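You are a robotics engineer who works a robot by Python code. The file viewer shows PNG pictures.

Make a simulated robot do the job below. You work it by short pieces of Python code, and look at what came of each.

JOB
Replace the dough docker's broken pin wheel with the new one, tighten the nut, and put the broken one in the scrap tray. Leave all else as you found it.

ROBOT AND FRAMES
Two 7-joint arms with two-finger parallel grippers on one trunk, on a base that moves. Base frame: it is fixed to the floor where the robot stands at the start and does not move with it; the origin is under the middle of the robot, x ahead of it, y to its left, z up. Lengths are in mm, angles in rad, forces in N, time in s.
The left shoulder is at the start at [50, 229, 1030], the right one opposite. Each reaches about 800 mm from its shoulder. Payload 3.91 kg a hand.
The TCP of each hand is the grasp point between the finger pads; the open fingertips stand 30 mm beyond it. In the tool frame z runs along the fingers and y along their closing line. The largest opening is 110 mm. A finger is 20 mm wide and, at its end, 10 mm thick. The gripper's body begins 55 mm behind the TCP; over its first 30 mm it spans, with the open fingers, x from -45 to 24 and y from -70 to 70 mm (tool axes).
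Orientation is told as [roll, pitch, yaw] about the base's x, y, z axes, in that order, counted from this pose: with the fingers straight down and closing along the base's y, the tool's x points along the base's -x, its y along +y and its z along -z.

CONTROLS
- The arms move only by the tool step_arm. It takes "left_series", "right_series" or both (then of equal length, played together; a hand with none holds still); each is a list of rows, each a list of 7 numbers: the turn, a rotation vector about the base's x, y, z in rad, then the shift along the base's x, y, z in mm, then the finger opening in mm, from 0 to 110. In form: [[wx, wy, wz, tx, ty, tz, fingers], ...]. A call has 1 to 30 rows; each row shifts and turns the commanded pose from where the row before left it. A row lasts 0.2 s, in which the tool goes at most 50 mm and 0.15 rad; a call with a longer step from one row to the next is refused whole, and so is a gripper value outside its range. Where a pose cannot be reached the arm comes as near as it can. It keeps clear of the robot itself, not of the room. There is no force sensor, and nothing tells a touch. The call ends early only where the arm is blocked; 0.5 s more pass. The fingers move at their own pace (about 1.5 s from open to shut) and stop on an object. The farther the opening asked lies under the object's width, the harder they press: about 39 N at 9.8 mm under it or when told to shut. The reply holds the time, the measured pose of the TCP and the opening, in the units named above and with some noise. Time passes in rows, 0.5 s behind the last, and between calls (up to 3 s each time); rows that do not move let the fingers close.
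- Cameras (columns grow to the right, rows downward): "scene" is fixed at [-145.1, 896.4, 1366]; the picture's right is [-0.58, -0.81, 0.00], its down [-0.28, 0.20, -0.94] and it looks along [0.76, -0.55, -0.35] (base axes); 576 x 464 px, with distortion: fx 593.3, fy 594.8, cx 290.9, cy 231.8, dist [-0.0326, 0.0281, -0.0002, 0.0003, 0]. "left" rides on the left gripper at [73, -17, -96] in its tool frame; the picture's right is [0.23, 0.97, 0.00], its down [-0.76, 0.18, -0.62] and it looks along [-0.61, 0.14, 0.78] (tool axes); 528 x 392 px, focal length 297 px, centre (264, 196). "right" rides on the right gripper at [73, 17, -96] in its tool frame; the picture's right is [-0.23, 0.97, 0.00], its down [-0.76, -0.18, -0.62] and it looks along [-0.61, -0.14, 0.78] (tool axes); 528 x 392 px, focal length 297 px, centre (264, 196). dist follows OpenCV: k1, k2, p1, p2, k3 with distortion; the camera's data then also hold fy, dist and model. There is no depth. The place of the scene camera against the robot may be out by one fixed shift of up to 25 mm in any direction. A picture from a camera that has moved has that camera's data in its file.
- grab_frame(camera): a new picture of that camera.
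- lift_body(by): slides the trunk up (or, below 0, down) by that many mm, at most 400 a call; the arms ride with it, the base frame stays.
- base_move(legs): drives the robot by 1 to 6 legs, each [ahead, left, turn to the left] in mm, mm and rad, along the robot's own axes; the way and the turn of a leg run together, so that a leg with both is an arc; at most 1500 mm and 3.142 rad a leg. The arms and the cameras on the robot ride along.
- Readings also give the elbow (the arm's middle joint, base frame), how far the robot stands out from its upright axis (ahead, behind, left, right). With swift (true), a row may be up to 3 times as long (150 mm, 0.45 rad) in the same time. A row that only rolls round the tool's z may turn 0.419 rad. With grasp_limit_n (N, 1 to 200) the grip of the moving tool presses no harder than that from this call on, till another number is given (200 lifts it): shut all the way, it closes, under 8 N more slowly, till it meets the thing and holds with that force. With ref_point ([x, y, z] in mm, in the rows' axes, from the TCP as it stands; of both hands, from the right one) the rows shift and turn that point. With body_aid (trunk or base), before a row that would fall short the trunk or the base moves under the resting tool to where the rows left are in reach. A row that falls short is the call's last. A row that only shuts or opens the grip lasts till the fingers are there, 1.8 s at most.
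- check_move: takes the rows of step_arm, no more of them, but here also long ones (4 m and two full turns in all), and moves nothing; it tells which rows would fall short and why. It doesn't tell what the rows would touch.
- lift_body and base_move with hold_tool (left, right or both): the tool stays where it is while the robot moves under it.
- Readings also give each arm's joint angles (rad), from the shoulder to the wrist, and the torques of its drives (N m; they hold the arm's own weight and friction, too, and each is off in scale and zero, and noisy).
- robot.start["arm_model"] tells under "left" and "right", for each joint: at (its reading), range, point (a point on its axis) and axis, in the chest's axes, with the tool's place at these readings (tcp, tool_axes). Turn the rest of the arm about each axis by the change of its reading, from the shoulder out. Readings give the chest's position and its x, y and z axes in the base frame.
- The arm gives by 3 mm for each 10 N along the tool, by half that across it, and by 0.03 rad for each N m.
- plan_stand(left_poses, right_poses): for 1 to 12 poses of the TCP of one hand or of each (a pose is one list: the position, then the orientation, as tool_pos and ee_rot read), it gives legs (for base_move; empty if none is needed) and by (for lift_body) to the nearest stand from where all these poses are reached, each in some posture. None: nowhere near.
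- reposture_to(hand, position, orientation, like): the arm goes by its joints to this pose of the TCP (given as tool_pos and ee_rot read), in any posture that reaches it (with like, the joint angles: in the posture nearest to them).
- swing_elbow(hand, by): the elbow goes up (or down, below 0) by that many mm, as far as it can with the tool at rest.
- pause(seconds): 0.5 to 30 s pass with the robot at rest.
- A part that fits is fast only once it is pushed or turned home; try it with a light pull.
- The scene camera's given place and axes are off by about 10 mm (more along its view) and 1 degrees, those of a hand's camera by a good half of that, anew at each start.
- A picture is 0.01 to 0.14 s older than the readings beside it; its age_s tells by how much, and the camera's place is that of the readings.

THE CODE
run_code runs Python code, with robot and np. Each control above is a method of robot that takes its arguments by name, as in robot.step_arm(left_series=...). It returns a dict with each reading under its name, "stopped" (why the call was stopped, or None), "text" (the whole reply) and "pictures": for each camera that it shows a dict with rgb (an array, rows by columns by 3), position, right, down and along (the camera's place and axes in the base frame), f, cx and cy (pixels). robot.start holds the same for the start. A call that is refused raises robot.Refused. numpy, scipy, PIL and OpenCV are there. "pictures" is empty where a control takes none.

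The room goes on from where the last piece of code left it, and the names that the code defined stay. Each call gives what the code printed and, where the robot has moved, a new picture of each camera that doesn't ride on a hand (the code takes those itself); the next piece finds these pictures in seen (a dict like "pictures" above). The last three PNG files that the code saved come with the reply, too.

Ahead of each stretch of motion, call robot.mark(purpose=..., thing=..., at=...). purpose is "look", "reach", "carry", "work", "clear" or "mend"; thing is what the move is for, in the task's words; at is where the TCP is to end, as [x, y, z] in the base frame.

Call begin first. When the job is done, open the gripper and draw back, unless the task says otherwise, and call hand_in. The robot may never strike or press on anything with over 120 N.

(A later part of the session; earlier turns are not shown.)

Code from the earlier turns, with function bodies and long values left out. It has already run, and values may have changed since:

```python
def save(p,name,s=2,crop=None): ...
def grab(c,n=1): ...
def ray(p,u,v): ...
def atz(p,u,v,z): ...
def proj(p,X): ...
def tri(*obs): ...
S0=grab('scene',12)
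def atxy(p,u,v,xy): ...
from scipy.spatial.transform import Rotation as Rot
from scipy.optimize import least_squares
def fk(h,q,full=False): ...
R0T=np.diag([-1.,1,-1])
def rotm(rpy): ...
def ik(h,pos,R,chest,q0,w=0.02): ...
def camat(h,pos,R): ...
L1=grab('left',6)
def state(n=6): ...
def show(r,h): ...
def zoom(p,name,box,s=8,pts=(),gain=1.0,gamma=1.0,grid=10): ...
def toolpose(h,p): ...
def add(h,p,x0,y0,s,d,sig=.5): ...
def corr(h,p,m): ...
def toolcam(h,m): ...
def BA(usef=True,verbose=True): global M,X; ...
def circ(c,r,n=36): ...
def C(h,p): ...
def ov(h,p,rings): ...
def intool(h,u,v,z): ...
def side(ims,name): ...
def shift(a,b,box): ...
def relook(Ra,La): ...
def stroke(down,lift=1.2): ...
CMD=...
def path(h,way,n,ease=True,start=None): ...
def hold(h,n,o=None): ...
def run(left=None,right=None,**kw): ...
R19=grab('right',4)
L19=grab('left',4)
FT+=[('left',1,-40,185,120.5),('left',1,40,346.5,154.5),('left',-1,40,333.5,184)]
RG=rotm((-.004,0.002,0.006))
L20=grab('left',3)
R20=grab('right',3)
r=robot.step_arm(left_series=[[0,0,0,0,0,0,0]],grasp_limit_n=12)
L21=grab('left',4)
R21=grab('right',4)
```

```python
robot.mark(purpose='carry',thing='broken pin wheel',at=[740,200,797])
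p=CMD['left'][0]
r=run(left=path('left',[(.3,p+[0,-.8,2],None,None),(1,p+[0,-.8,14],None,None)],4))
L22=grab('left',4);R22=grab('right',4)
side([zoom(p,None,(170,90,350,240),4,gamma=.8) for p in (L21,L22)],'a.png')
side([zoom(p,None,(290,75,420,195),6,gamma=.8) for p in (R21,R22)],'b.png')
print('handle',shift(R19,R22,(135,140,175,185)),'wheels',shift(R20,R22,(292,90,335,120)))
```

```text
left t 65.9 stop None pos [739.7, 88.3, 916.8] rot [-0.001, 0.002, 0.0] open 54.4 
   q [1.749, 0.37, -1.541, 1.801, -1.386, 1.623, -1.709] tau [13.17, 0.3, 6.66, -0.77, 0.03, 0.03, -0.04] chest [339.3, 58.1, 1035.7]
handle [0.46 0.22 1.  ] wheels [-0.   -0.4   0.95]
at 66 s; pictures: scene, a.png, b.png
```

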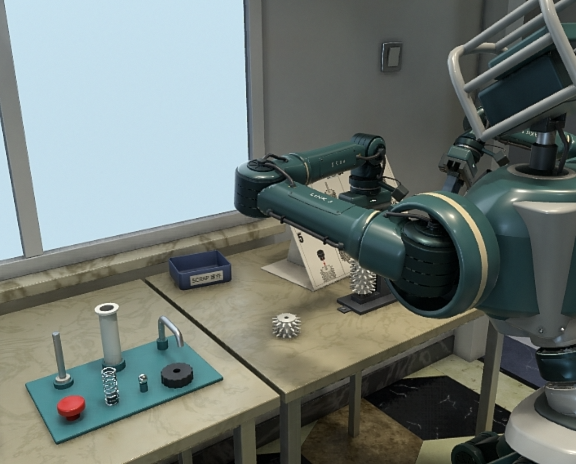

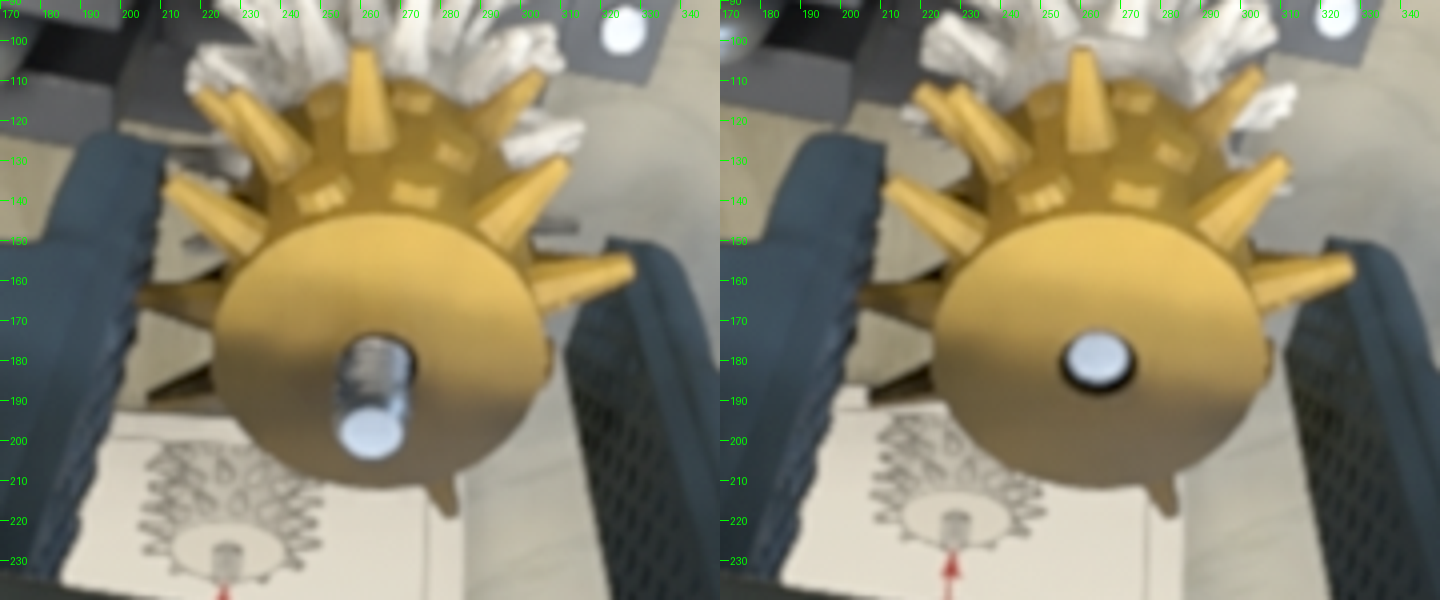

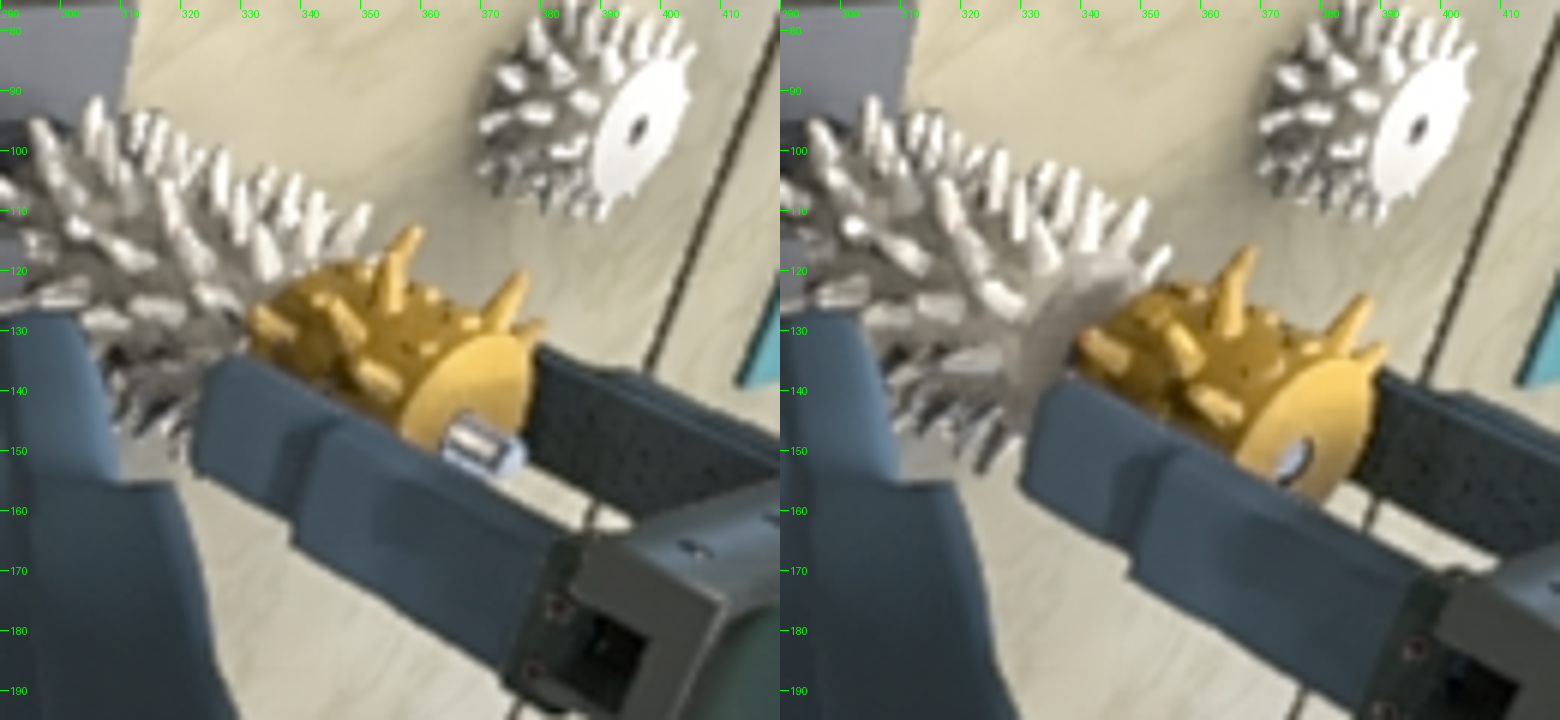

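```python
robot.mark(purpose='carry',thing='broken pin wheel',at=[825,296,797])
p=CMD['left'][0].copy();AXC=p.copy()
r=run(left=path('left',[(1,(p[0],p[1],962),None,None)],5))
L23=grab('left',4);R23=grab('right',4);print(toolpose('left',L23)[0])
zoom(L23,'a.png',(170,40,350,240),5,gamma=.8)
zoom(R23,'b.png',(300,85,460,215),8,gamma=.8)
# scene camera correction from known points
pts=[(X['nut'],(364.2,232.5)),(X['wheel'],(286.4,317.6)),(X['card'],(314,290.5)),(X['pl_pp'],(337,300.5)),(X['pl_mp'],(360.5,311.5)),(X['pl_mm'],(435.3,284)),(X['sc_p'],(343.5,308.6)),(X['nb_pm'],(380.8,273)),(X['nb_mm'],(391.5,268.5))]
def sc(m):
    q=dict(S0);A=Rot.from_rotvec(m[3:]).as_matrix()@np.array([S0['right'],S0['down'],S0['along']]);q.update(position=S0['position']+m[:3],right=A[0],down=A[1],along=A[2]);return q
s=least_squares(lambda m:np.r_[np.concatenate([proj(sc(m),P_)[0]-np.array(uv)+.5 for P_,uv in pts])/.7,m/[15,15,15,.015,.015,.015]],np.zeros(6));SC=sc(s.x);print(s.x,s.fun.round(1))
for n,(u,v) in dict(botL=(155+205/8,235+440/8),botR=(155+615/8,235+372/8)).items(): print(n,atz(SC,u-.5,v-.5,758))
for n,(u,v) in dict(A=(108,190),B=(495,115),C=(613,235),D=(198,318)).items(): print(n,atz(SC,155+u/8-.5,235+v/8-.5,797))
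```

```text
left t 67.3 stop None pos [739.4, 88.1, 961.4] rot [-0.001, 0.002, 0.0] open 54.4 
   q [1.815, 0.358, -1.48, 1.756, -1.311, 1.696, -1.721] tau [13.1, -0.43, 6.42, -1.43, -0.02, 0.05, -0.07] chest [339.3, 58.1, 1035.7]
[740.432  89.522 962.641]
[  3.827  -2.827 -11.21   -0.012   0.01   -0.004] [-0.2  0.3  0.3  0.9  0.7 -0.6 -0.4 -0.6 -0.5  1.6 -0.7  0.9  0.3 -1.  -0.1 -1.1  0.6 -0.5  0.3 -0.2 -0.7 -0.8  0.7 -0.2]
botL [1048.589  379.529  758.   ]
botR [1019.588  257.364  758.   ]
A [1155.639  359.141  797.   ]
B [1141.084  230.59   797.   ]
C [1031.36   249.482  797.   ]
D [1048.384  378.846  797.   ]
at 67 s; pictures: scene, a.png, b.png
```

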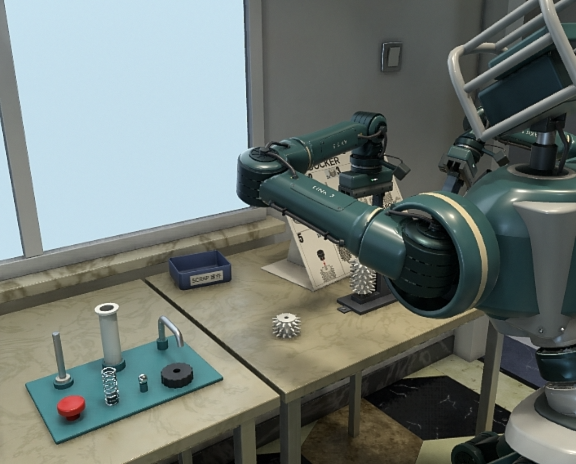

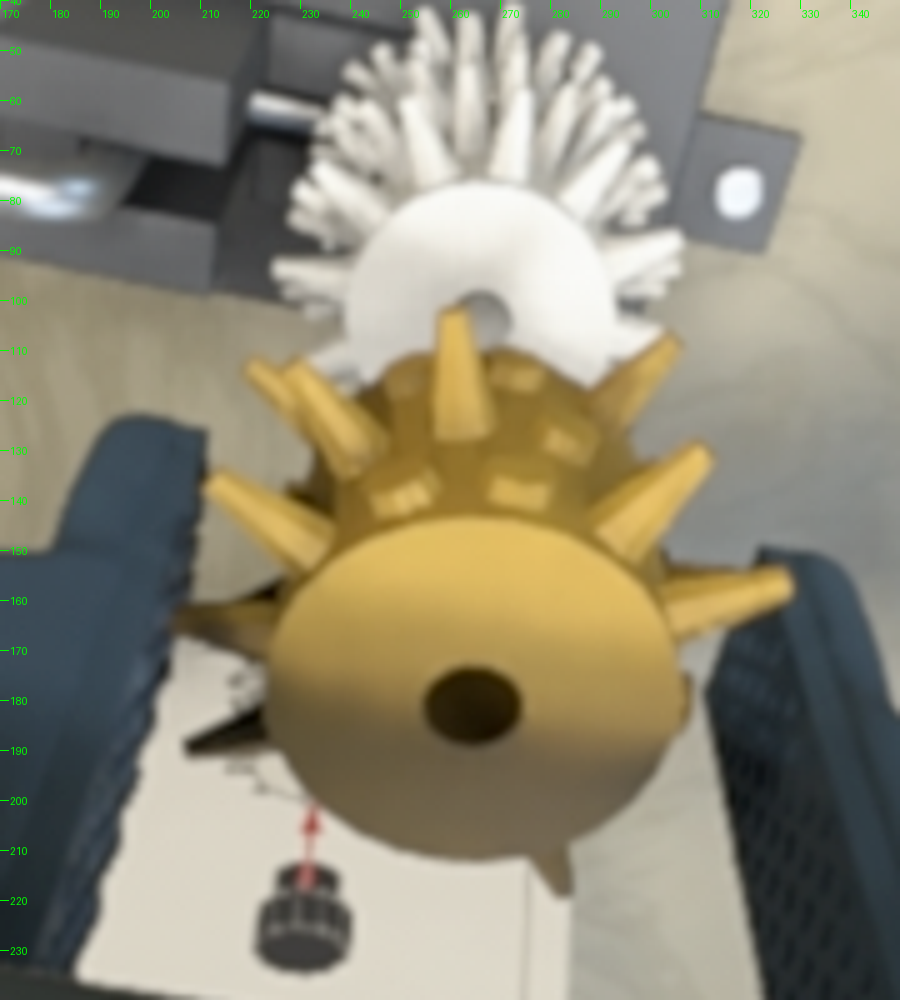

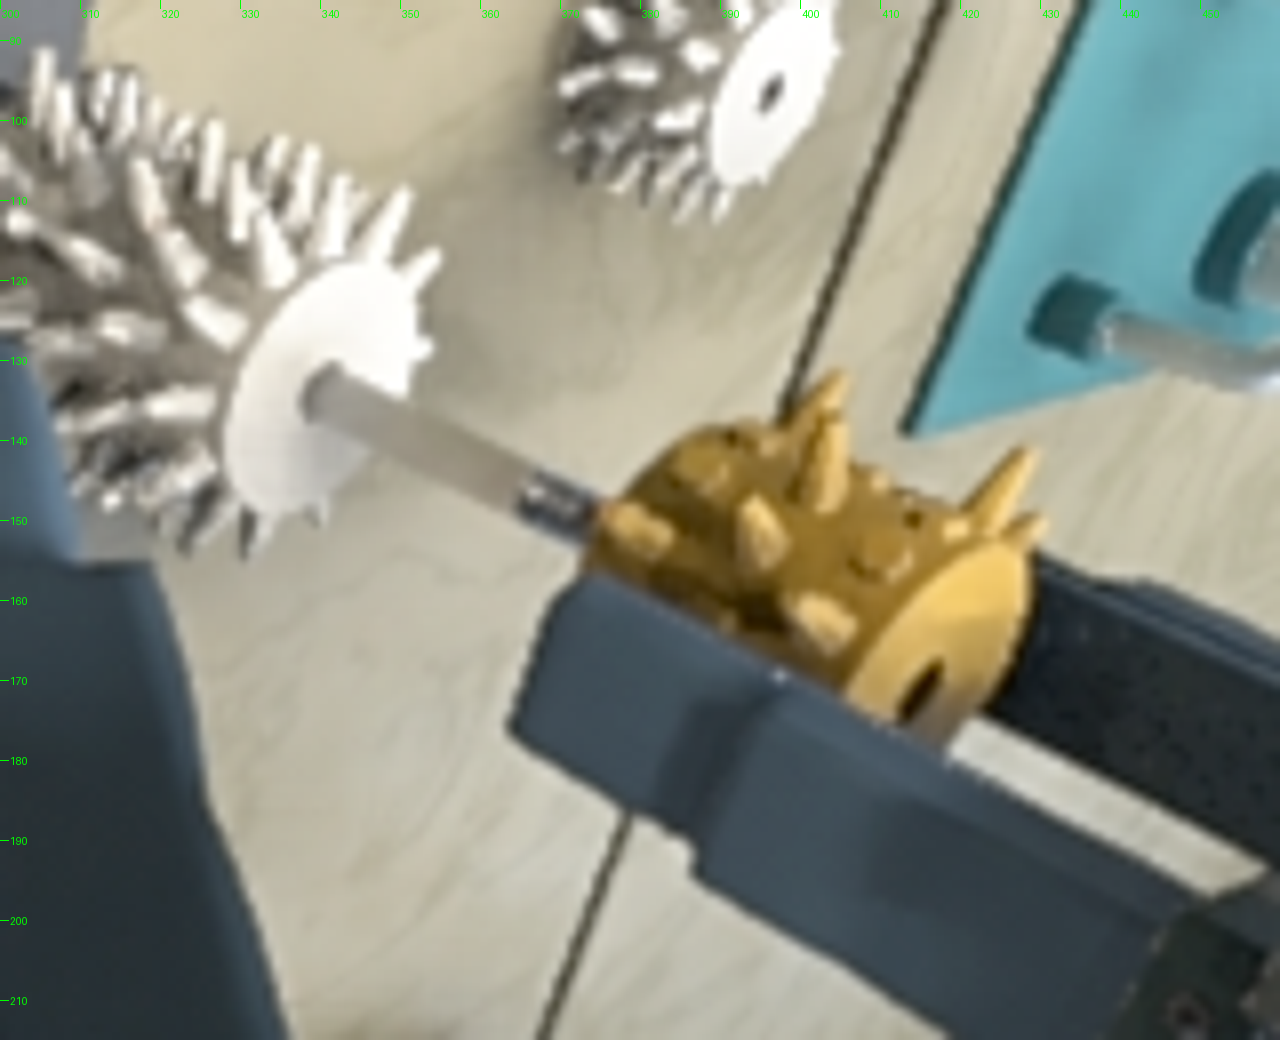

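```python
p=CMD['left'][0].copy()
r=run(left=path('left',[(.15,(p[0],p[1]+4,970),None,None),(.45,(770,215,945),None,None),(.78,(825,296,830),None,None),(1,(825,296,799),None,None)],15))
L24=grab('left',4);R24=grab('right',4);print(toolpose('left',L24)[0])
save(L24,'a.png');save(R24,'b.png')
```

```text
left t 70.6 stop None pos [823.7, 296.0, 798.8] rot [-0.001, 0.002, 0.0] open 54.4 
   q [1.51, 0.831, -1.634, 1.672, -1.621, 1.468, -2.302] tau [12.16, -0.58, 6.24, 0.46, -0.03, -0.07, -0.07] chest [339.2, 58.1, 1035.8]
[825.31  295.461 798.231]
at 71 s; pictures: scene, a.png, b.png
```

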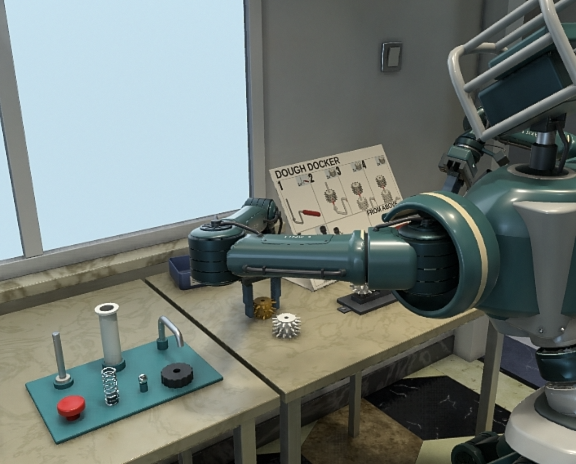

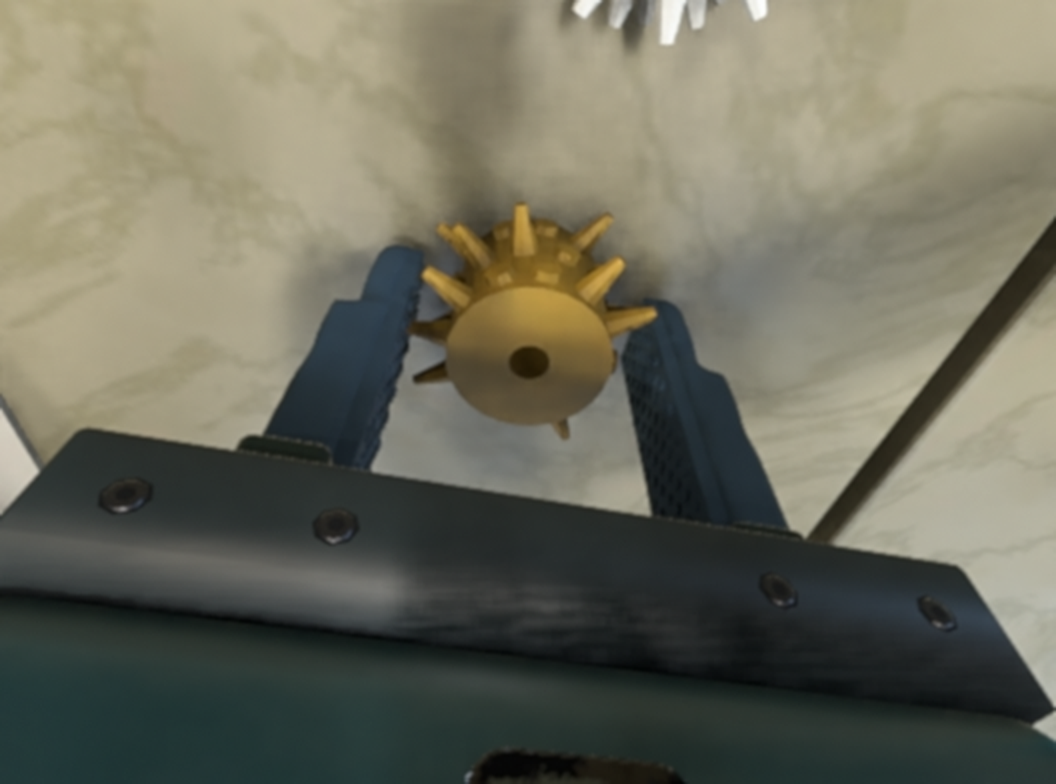

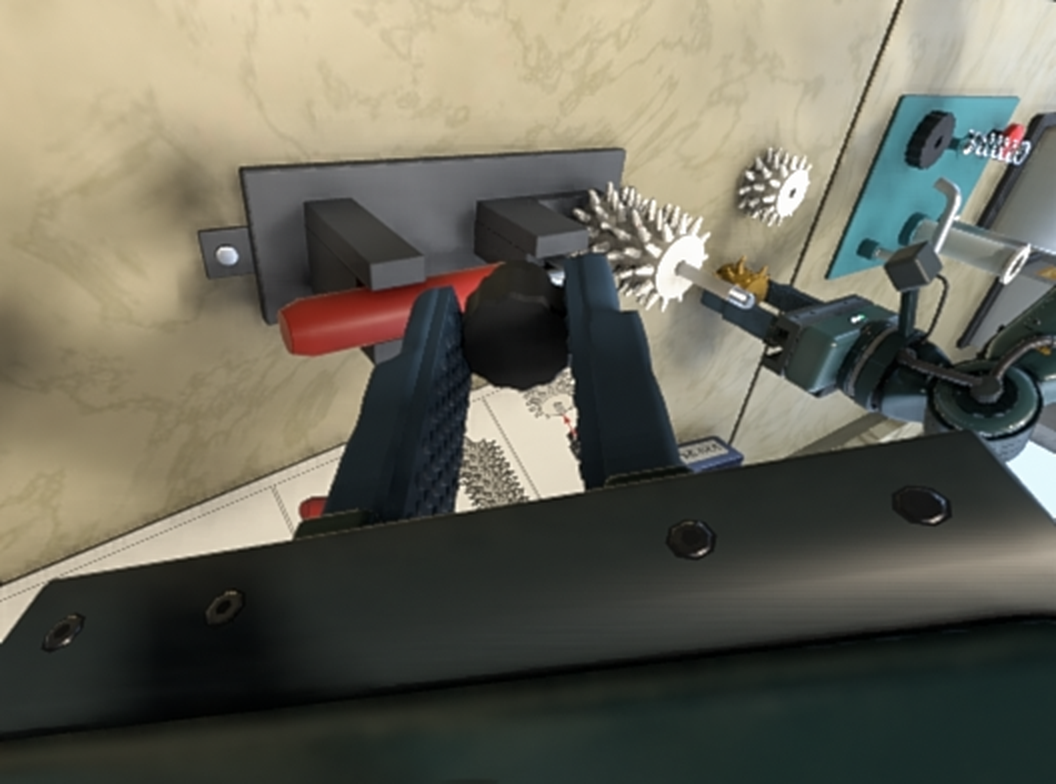

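```python
robot.mark(purpose='clear',thing='broken pin wheel',at=[825,296,798])
r=robot.step_arm(left_series=[[0,0,0,0,0,-1.2,0],[0,0,0,0,0,0,80]]);CMD['left'][0]=CMD['left'][0]+[0,0,-1.2];CMD['left'][2]=80;show(r,'left')
L25=grab('left',3)
robot.mark(purpose='reach',thing='new pin wheel',at=[730.5,296,798])
if r['left_opening']>74:
    r=run(left=path('left',[(1,(730.8,295.6,798),None,78)],6))
L26=grab('left',4);print(toolpose('left',L26)[0])
side([zoom(p,None,(170,90,350,240),4,gamma=1,pts=[(264.6,181)]) for p in (L24,L25)],'a.png')
zoom(L26,'b.png',(170,90,350,240),7,gamma=1,pts=[(264.6,181)])
```

```text
left t 71.4 stop None pos [823.5, 295.1, 796.3] rot [-0.001, 0.002, 0.0] open 80.0 
   q [1.506, 0.829, -1.635, 1.672, -1.623, 1.464, -2.302] tau [12.89, 0.52, 6.9, 1.03, 0.01, -0.02, -0.1] chest [339.3, 58.1, 1035.7]
left t 73.2 stop None pos [729.9, 295.0, 797.2] rot [-0.007, -0.002, 0.0] open 78.0 
   q [1.485, 1.03, -1.637, 2.075, -1.676, 1.466, -2.094] tau [10.51, -0.32, 6.29, 0.67, 0.08, 0.05, -0.09] chest [339.3, 58.1, 1035.7]
[729.827 294.718 794.954]
at 73 s; pictures: scene, a.png, b.png
```

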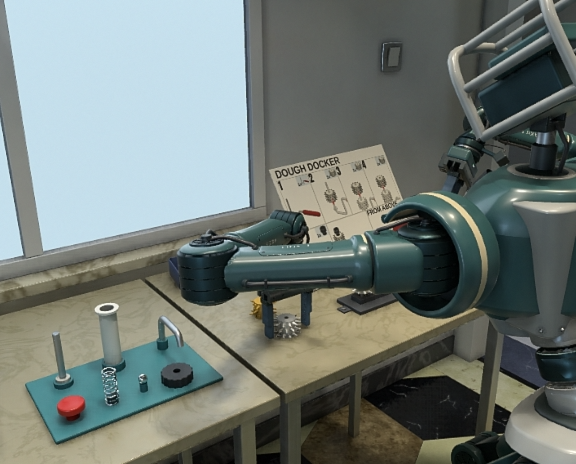

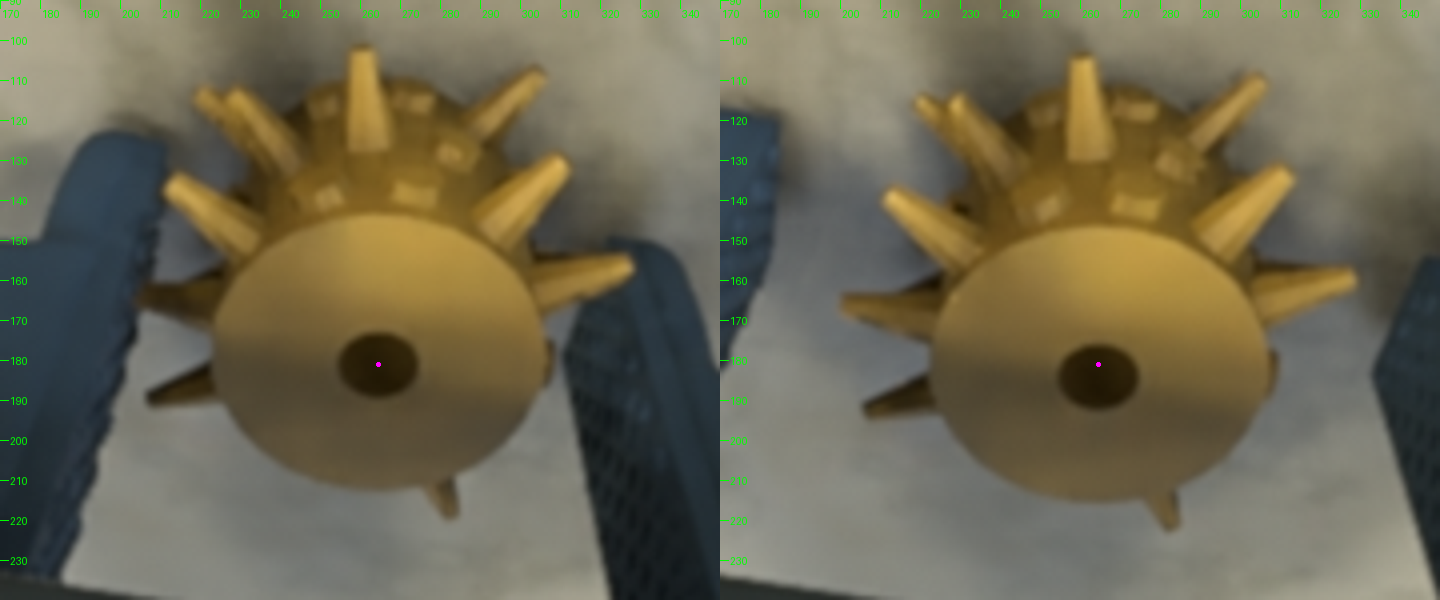

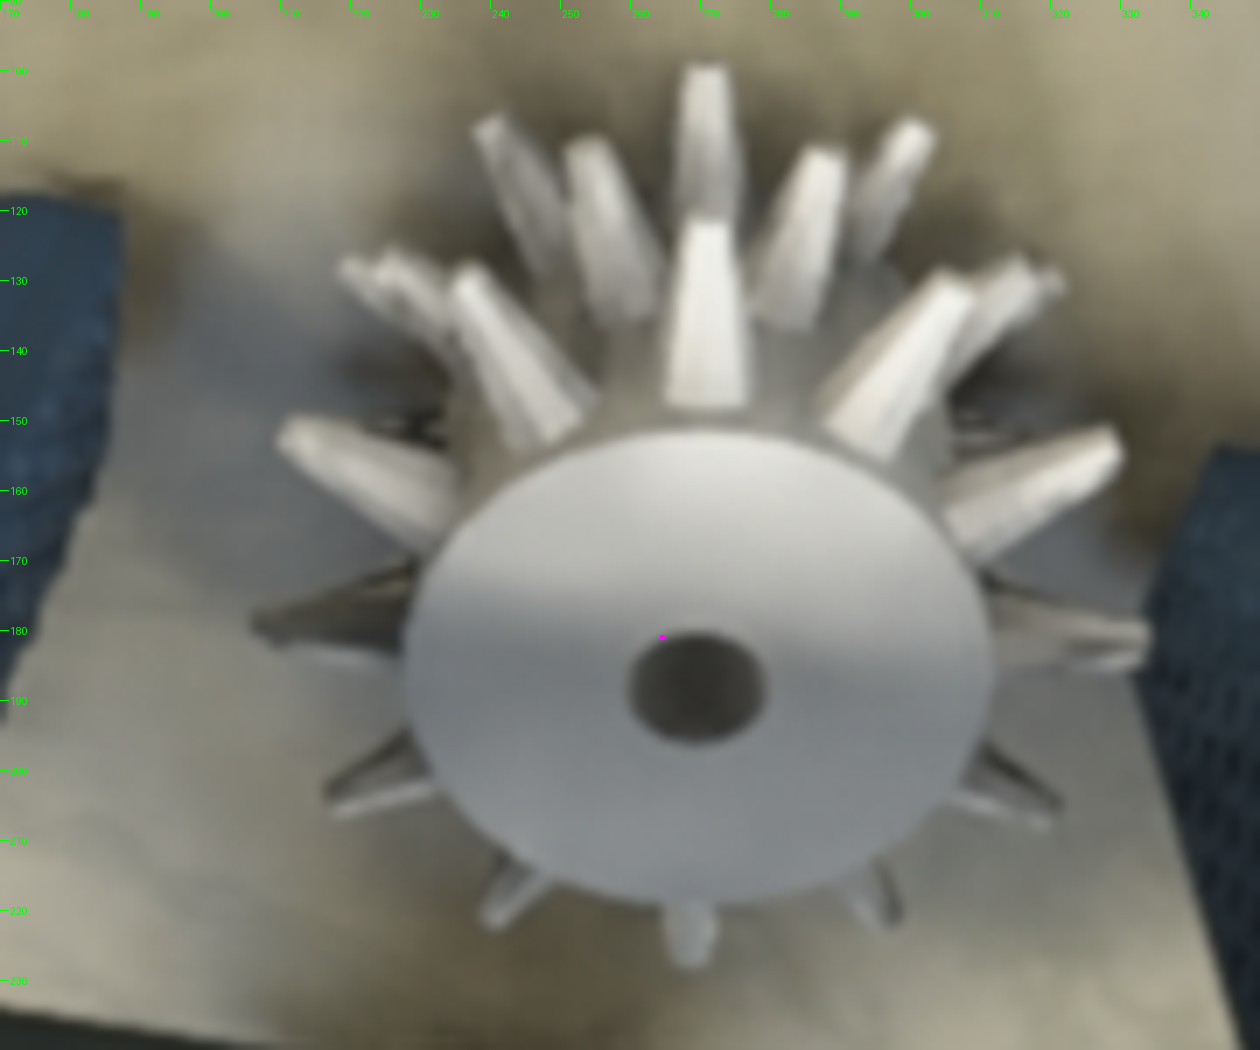

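```python
a=intool('left',264.6,181,4.0);b=intool('left',269.5,188.2,2.2);print(a,b)
d=R0T@(b-a);print(d)
r=run(left=path('left',[(1,CMD['left'][0]+d,None,66)],2))
r=robot.step_arm(left_series=[[0,0,0,0,0,0,0]],grasp_limit_n=12);CMD['left'][2]=0;show(r,'left')
L27=grab('left',4);print(toolpose('left',L27)[0])
zoom(L27,'b.png',(170,90,350,240),7,gamma=1,pts=[(264.6,181)])
```

```text
[ 1.713 -0.275  4.   ] [-0.295  2.396  2.2  ]
[2.007 2.671 1.8  ]
left t 74.2 stop None pos [731.8, 298.9, 799.0] rot [-0.007, -0.002, 0.0] open 65.8 
   q [1.491, 1.035, -1.632, 2.066, -1.669, 1.47, -2.11] tau [9.66, -0.21, 6.04, 1.19, -0.07, -0.01, -0.03] chest [339.3, 58.1, 1035.7]
left t 75.6 stop None pos [732.0, 298.5, 799.0] rot [0.0, 0.002, 0.008] open 53.4 
   q [1.491, 1.03, -1.632, 2.063, -1.667, 1.477, -2.101] tau [10.18, -0.37, 6.19, 0.97, -0.06, -0.02, -0.07] chest [339.3, 58.1, 1035.7]
[732.661 298.76  799.457]
at 76 s; pictures: scene, b.png
```

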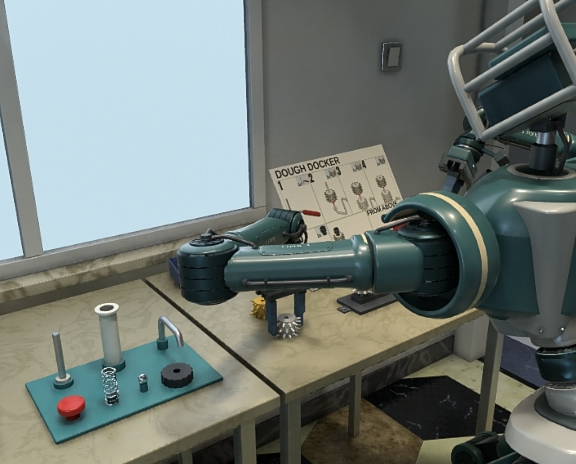

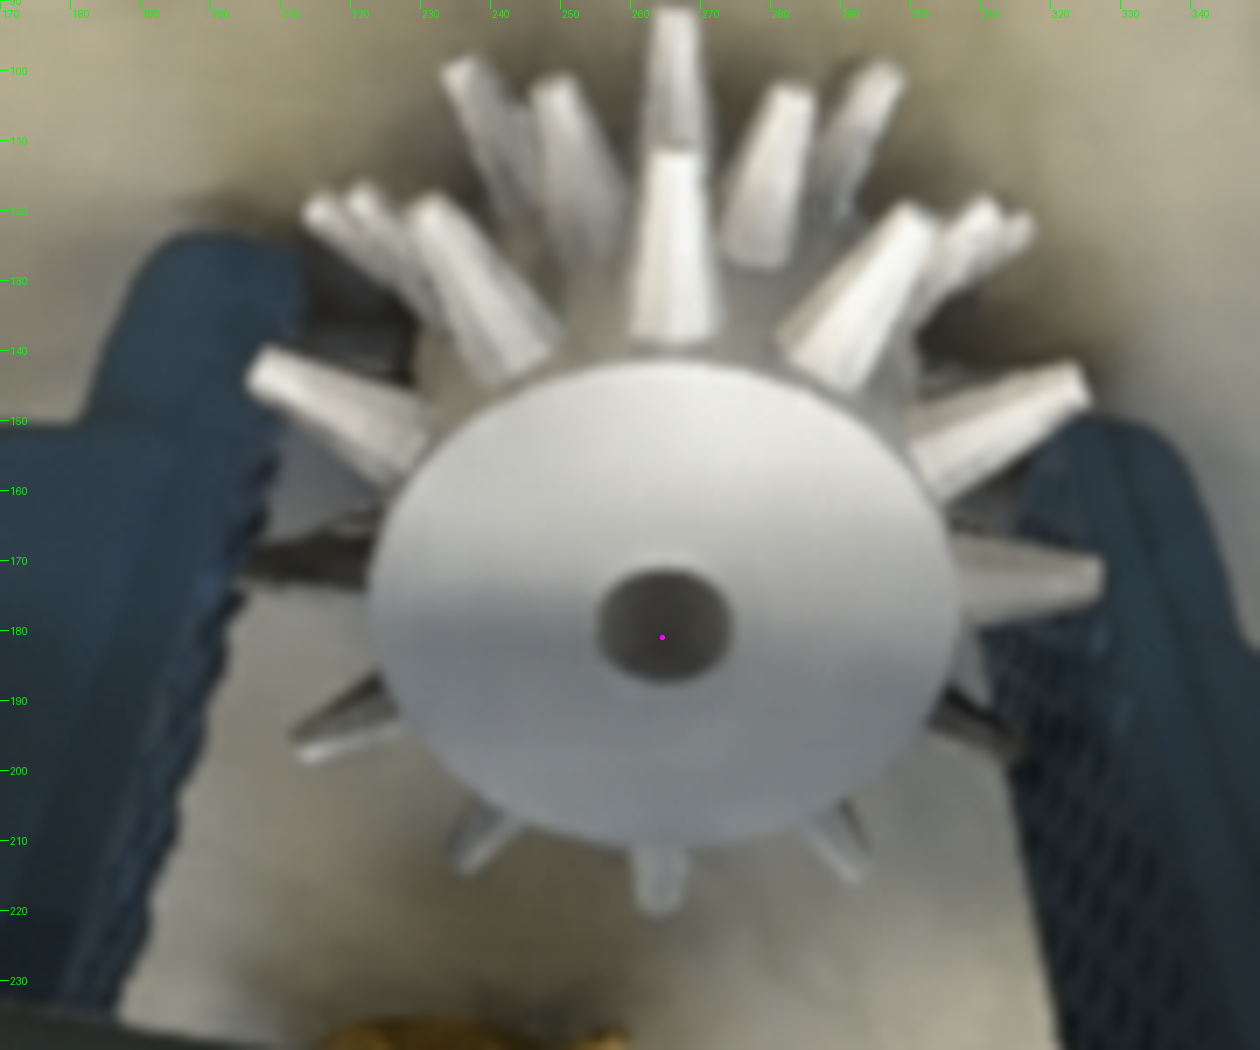

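```python
robot.mark(purpose='carry',thing='new pin wheel',at=[740,89,904])
p=CMD['left'][0].copy()
r=run(left=path('left',[(.2,(p[0],p[1]-3,845),None,None),(.55,(737,205,955),None,None),(.85,(AXC[0],AXC[1]+3,972),None,None),(1,(AXC[0],AXC[1],962),None,None)],15))
L28=grab('left',4);R28=grab('right',4);print(toolpose('left',L28)[0])
side([zoom(p,None,(190,40,340,220),5,gamma=1,pts=[(264.6,181)]) for p in (L23,L28)],'a.png')
side([zoom(p,None,(320,105,440,195),7,gamma=1) for p in (R23,R28)],'b.png')
print('screw',shift(L23,L28,(305,55,335,95)),'block',shift(L23,L28,(165,40,230,100)),'handle',shift(L23,L28,(100,45,160,95)),'R handle',shift(R23,R28,(135,140,175,185)),'R wheels',shift(R23,R28,(305,100,360,150)))
```

```text
left t 78.9 stop None pos [741.6, 89.0, 960.6] rot [0.001, 0.004, 0.005] open 53.3 
   q [1.833, 0.36, -1.497, 1.749, -1.295, 1.688, -1.726] tau [12.81, 0.76, 6.3, -0.79, 0.07, -0.11, -0.1] chest [338.8, 58.3, 1032.3]
[741.652  91.209 961.666]
screw [-0.77 -1.34  0.99] block [-1.31 -2.67  0.98] handle [-1.84 -3.15  0.99] R handle [-0.19 -0.14  1.  ] R wheels [-0.22 -0.17  0.95]
at 79 s; pictures: scene, a.png, b.png
```

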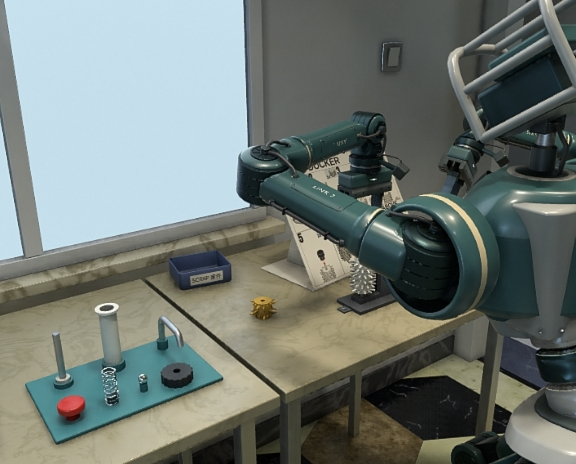

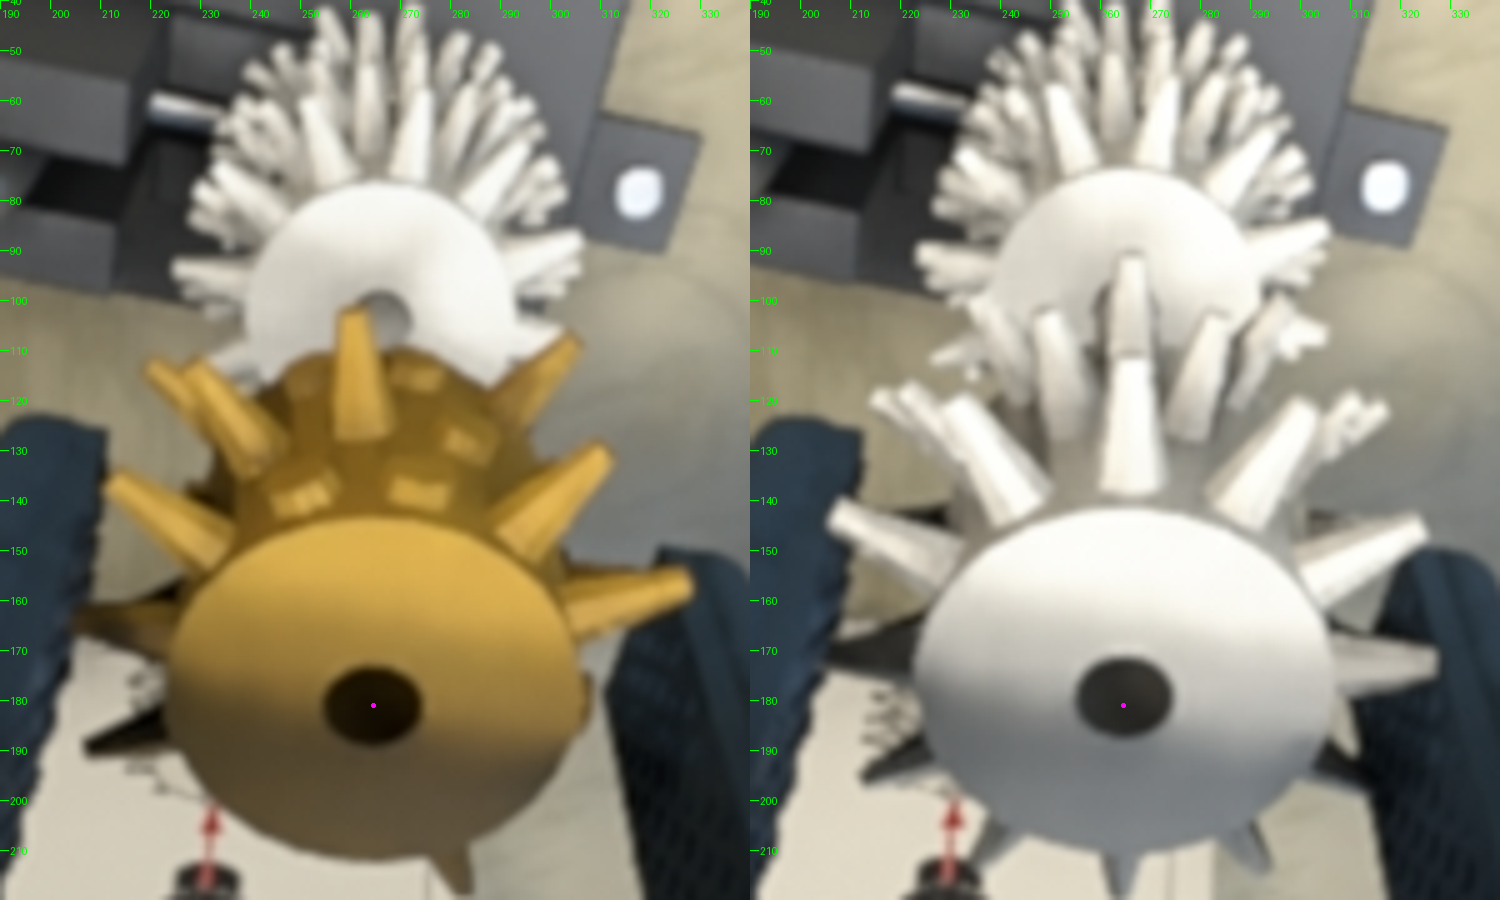

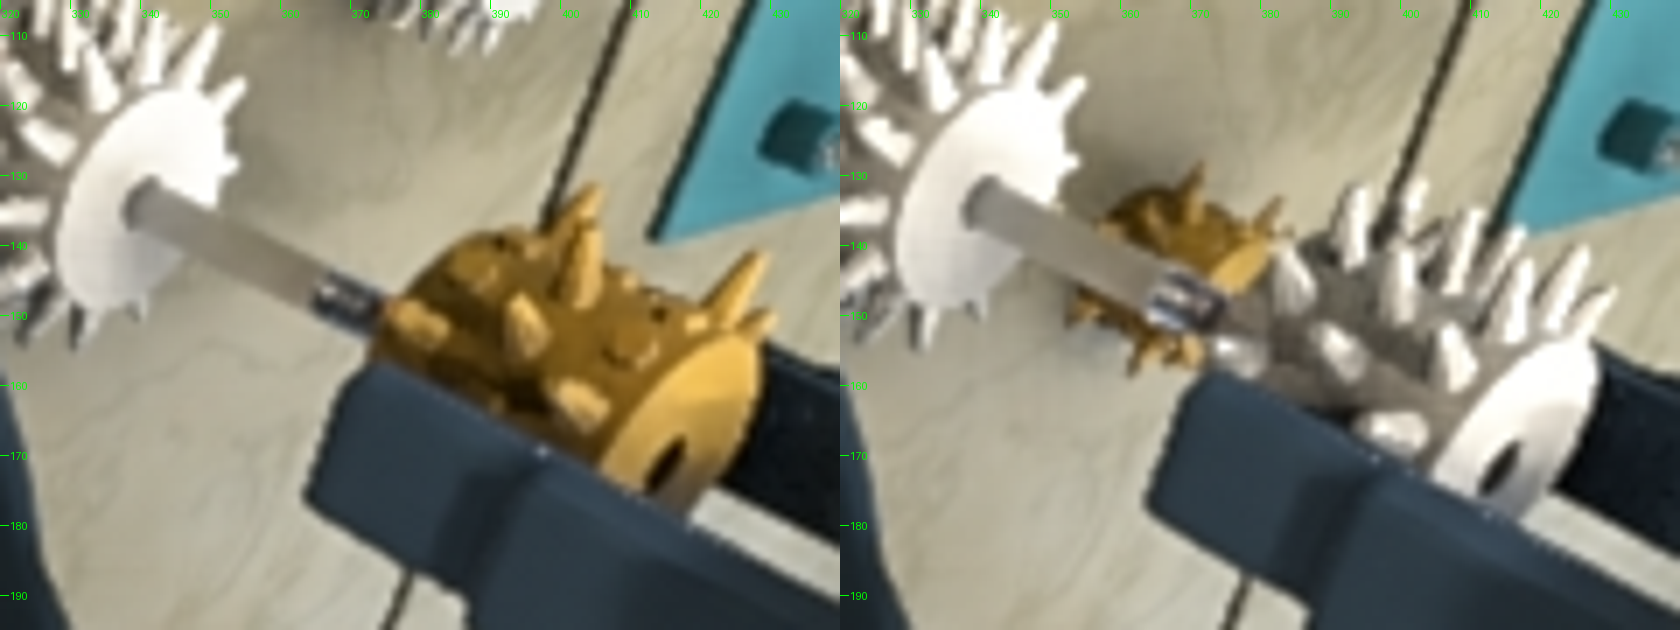

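```python
def wheel_off(Ln):
    s=shift(L23,Ln,(232,62,300,90));print('lower wheel shift',s)
    return s
wheel_off(L28)
zt=CMD['left'][0][2]
a=intool('left',265.7,103.5,97.5)
print('old: lower wheel in tool',a,'bore',intool('left',264.6,181,4.0),'new bore',intool('left',264.9,179.3,4.0))
r=run(left=path('left',[(1,CMD['left'][0]+[-.8,-1.1,-7],None,None)],2))
L29=grab('left',4);R29=grab('right',4);print(toolpose('left',L29)[0])
tc=toolcam('left',M['left'])
b=intool('left',264.9,179.3,4.0)
side([zoom(L23,None,(215,55,315,135),7,pts=proj(tc,circ([*intool('left',264.6,181,4.0)[:2],98],18))),zoom(L29,None,(215,55,315,135),7,pts=proj(tc,circ([*b[:2],90.3],18)))],'a.png')
side([zoom(p,None,(320,105,440,195),7,gamma=1) for p in (R28,R29)],'b.png')
```

```text
lower wheel shift [-0.86 -2.39  0.94]
old: lower wheel in tool [ 0.654 -0.459 97.5  ] bore [ 1.713 -0.275  4.   ] new bore [ 2.621 -0.348  4.   ]
left t 79.6 stop None pos [738.8, 89.2, 954.2] rot [0.0, 0.003, 0.007] open 53.3 
   q [1.822, 0.36, -1.503, 1.761, -1.306, 1.677, -1.717] tau [12.59, -0.15, 6.24, -0.8, -0.02, -0.09, -0.04] chest [338.9, 58.3, 1032.2]
[739.673  89.237 954.687]
at 80 s; pictures: scene, a.png, b.png
```

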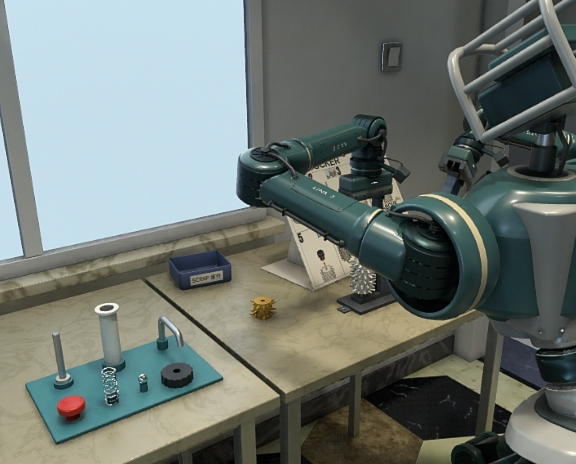

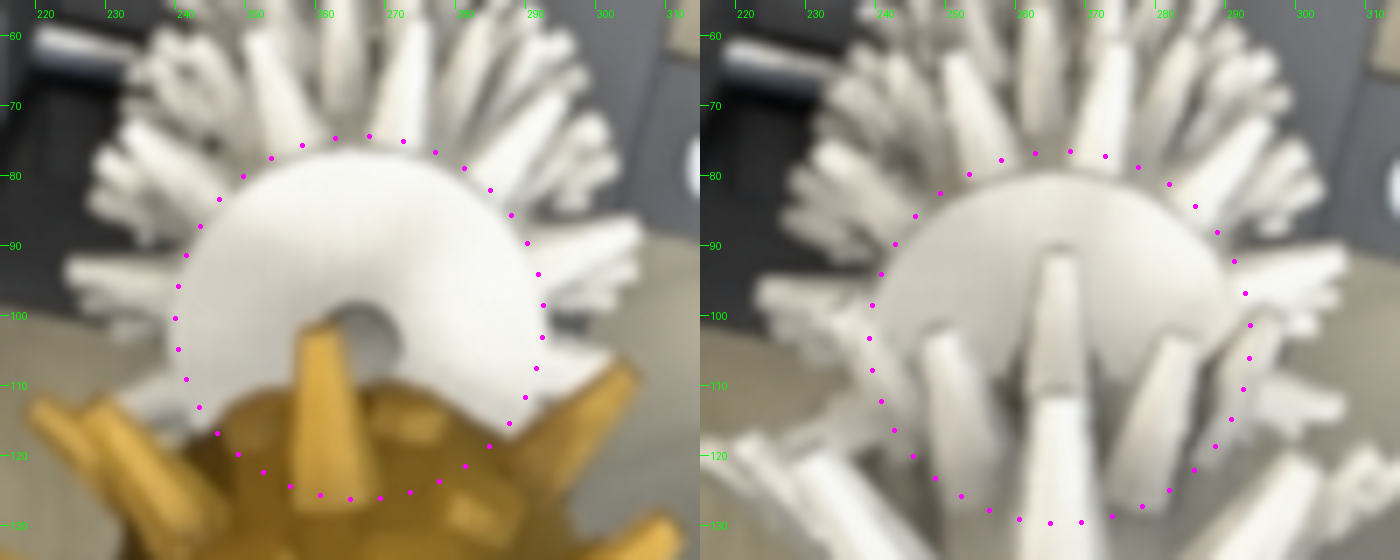

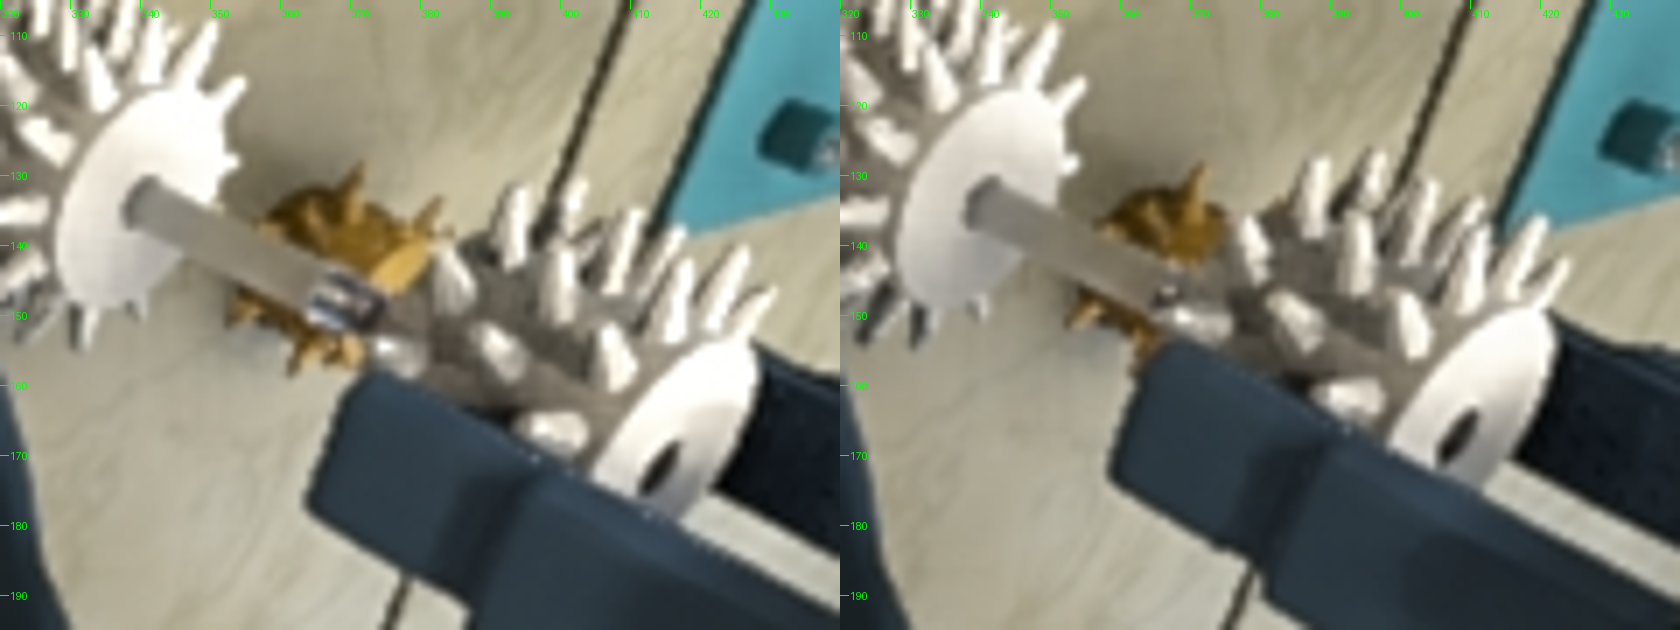

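```python
r=run(left=path('left',[(.35,CMD['left'][0]+[.7,.15,-.7],None,None),(1,CMD['left'][0]+[.7,.15,-8],None,None)],5))
L30=grab('left',4);R30=grab('right',4);print(toolpose('left',L30)[0])
side([zoom(p,None,(190,40,340,220),5,gamma=1,pts=[(264.9,179.3)]) for p in (L29,L30)],'a.png')
side([zoom(p,None,(320,105,440,195),7,gamma=1) for p in (R29,R30)],'b.png')
print('in hand',shift(L29,L30,(245,160,285,200)),'R wheel',shift(R29,R30,(398,150,420,175)),'lower',shift(R29,R30,(305,100,350,150)))
```

```text
left t 81.3 stop None pos [739.1, 87.5, 951.9] rot [-0.001, -0.007, 0.006] open 53.0 
   q [1.817, 0.358, -1.506, 1.765, -1.319, 1.669, -1.712] tau [9.32, -0.43, 3.77, 0.13, 0.03, -0.4, -0.05] chest [338.3, 58.3, 1032.2]
[739.661  87.508 951.949]
in hand [ 0.13 -0.43  0.99] R wheel [-3.81 -0.3   0.9 ] lower [-0.26  1.52  0.95]
at 81 s; pictures: scene, a.png, b.png
```

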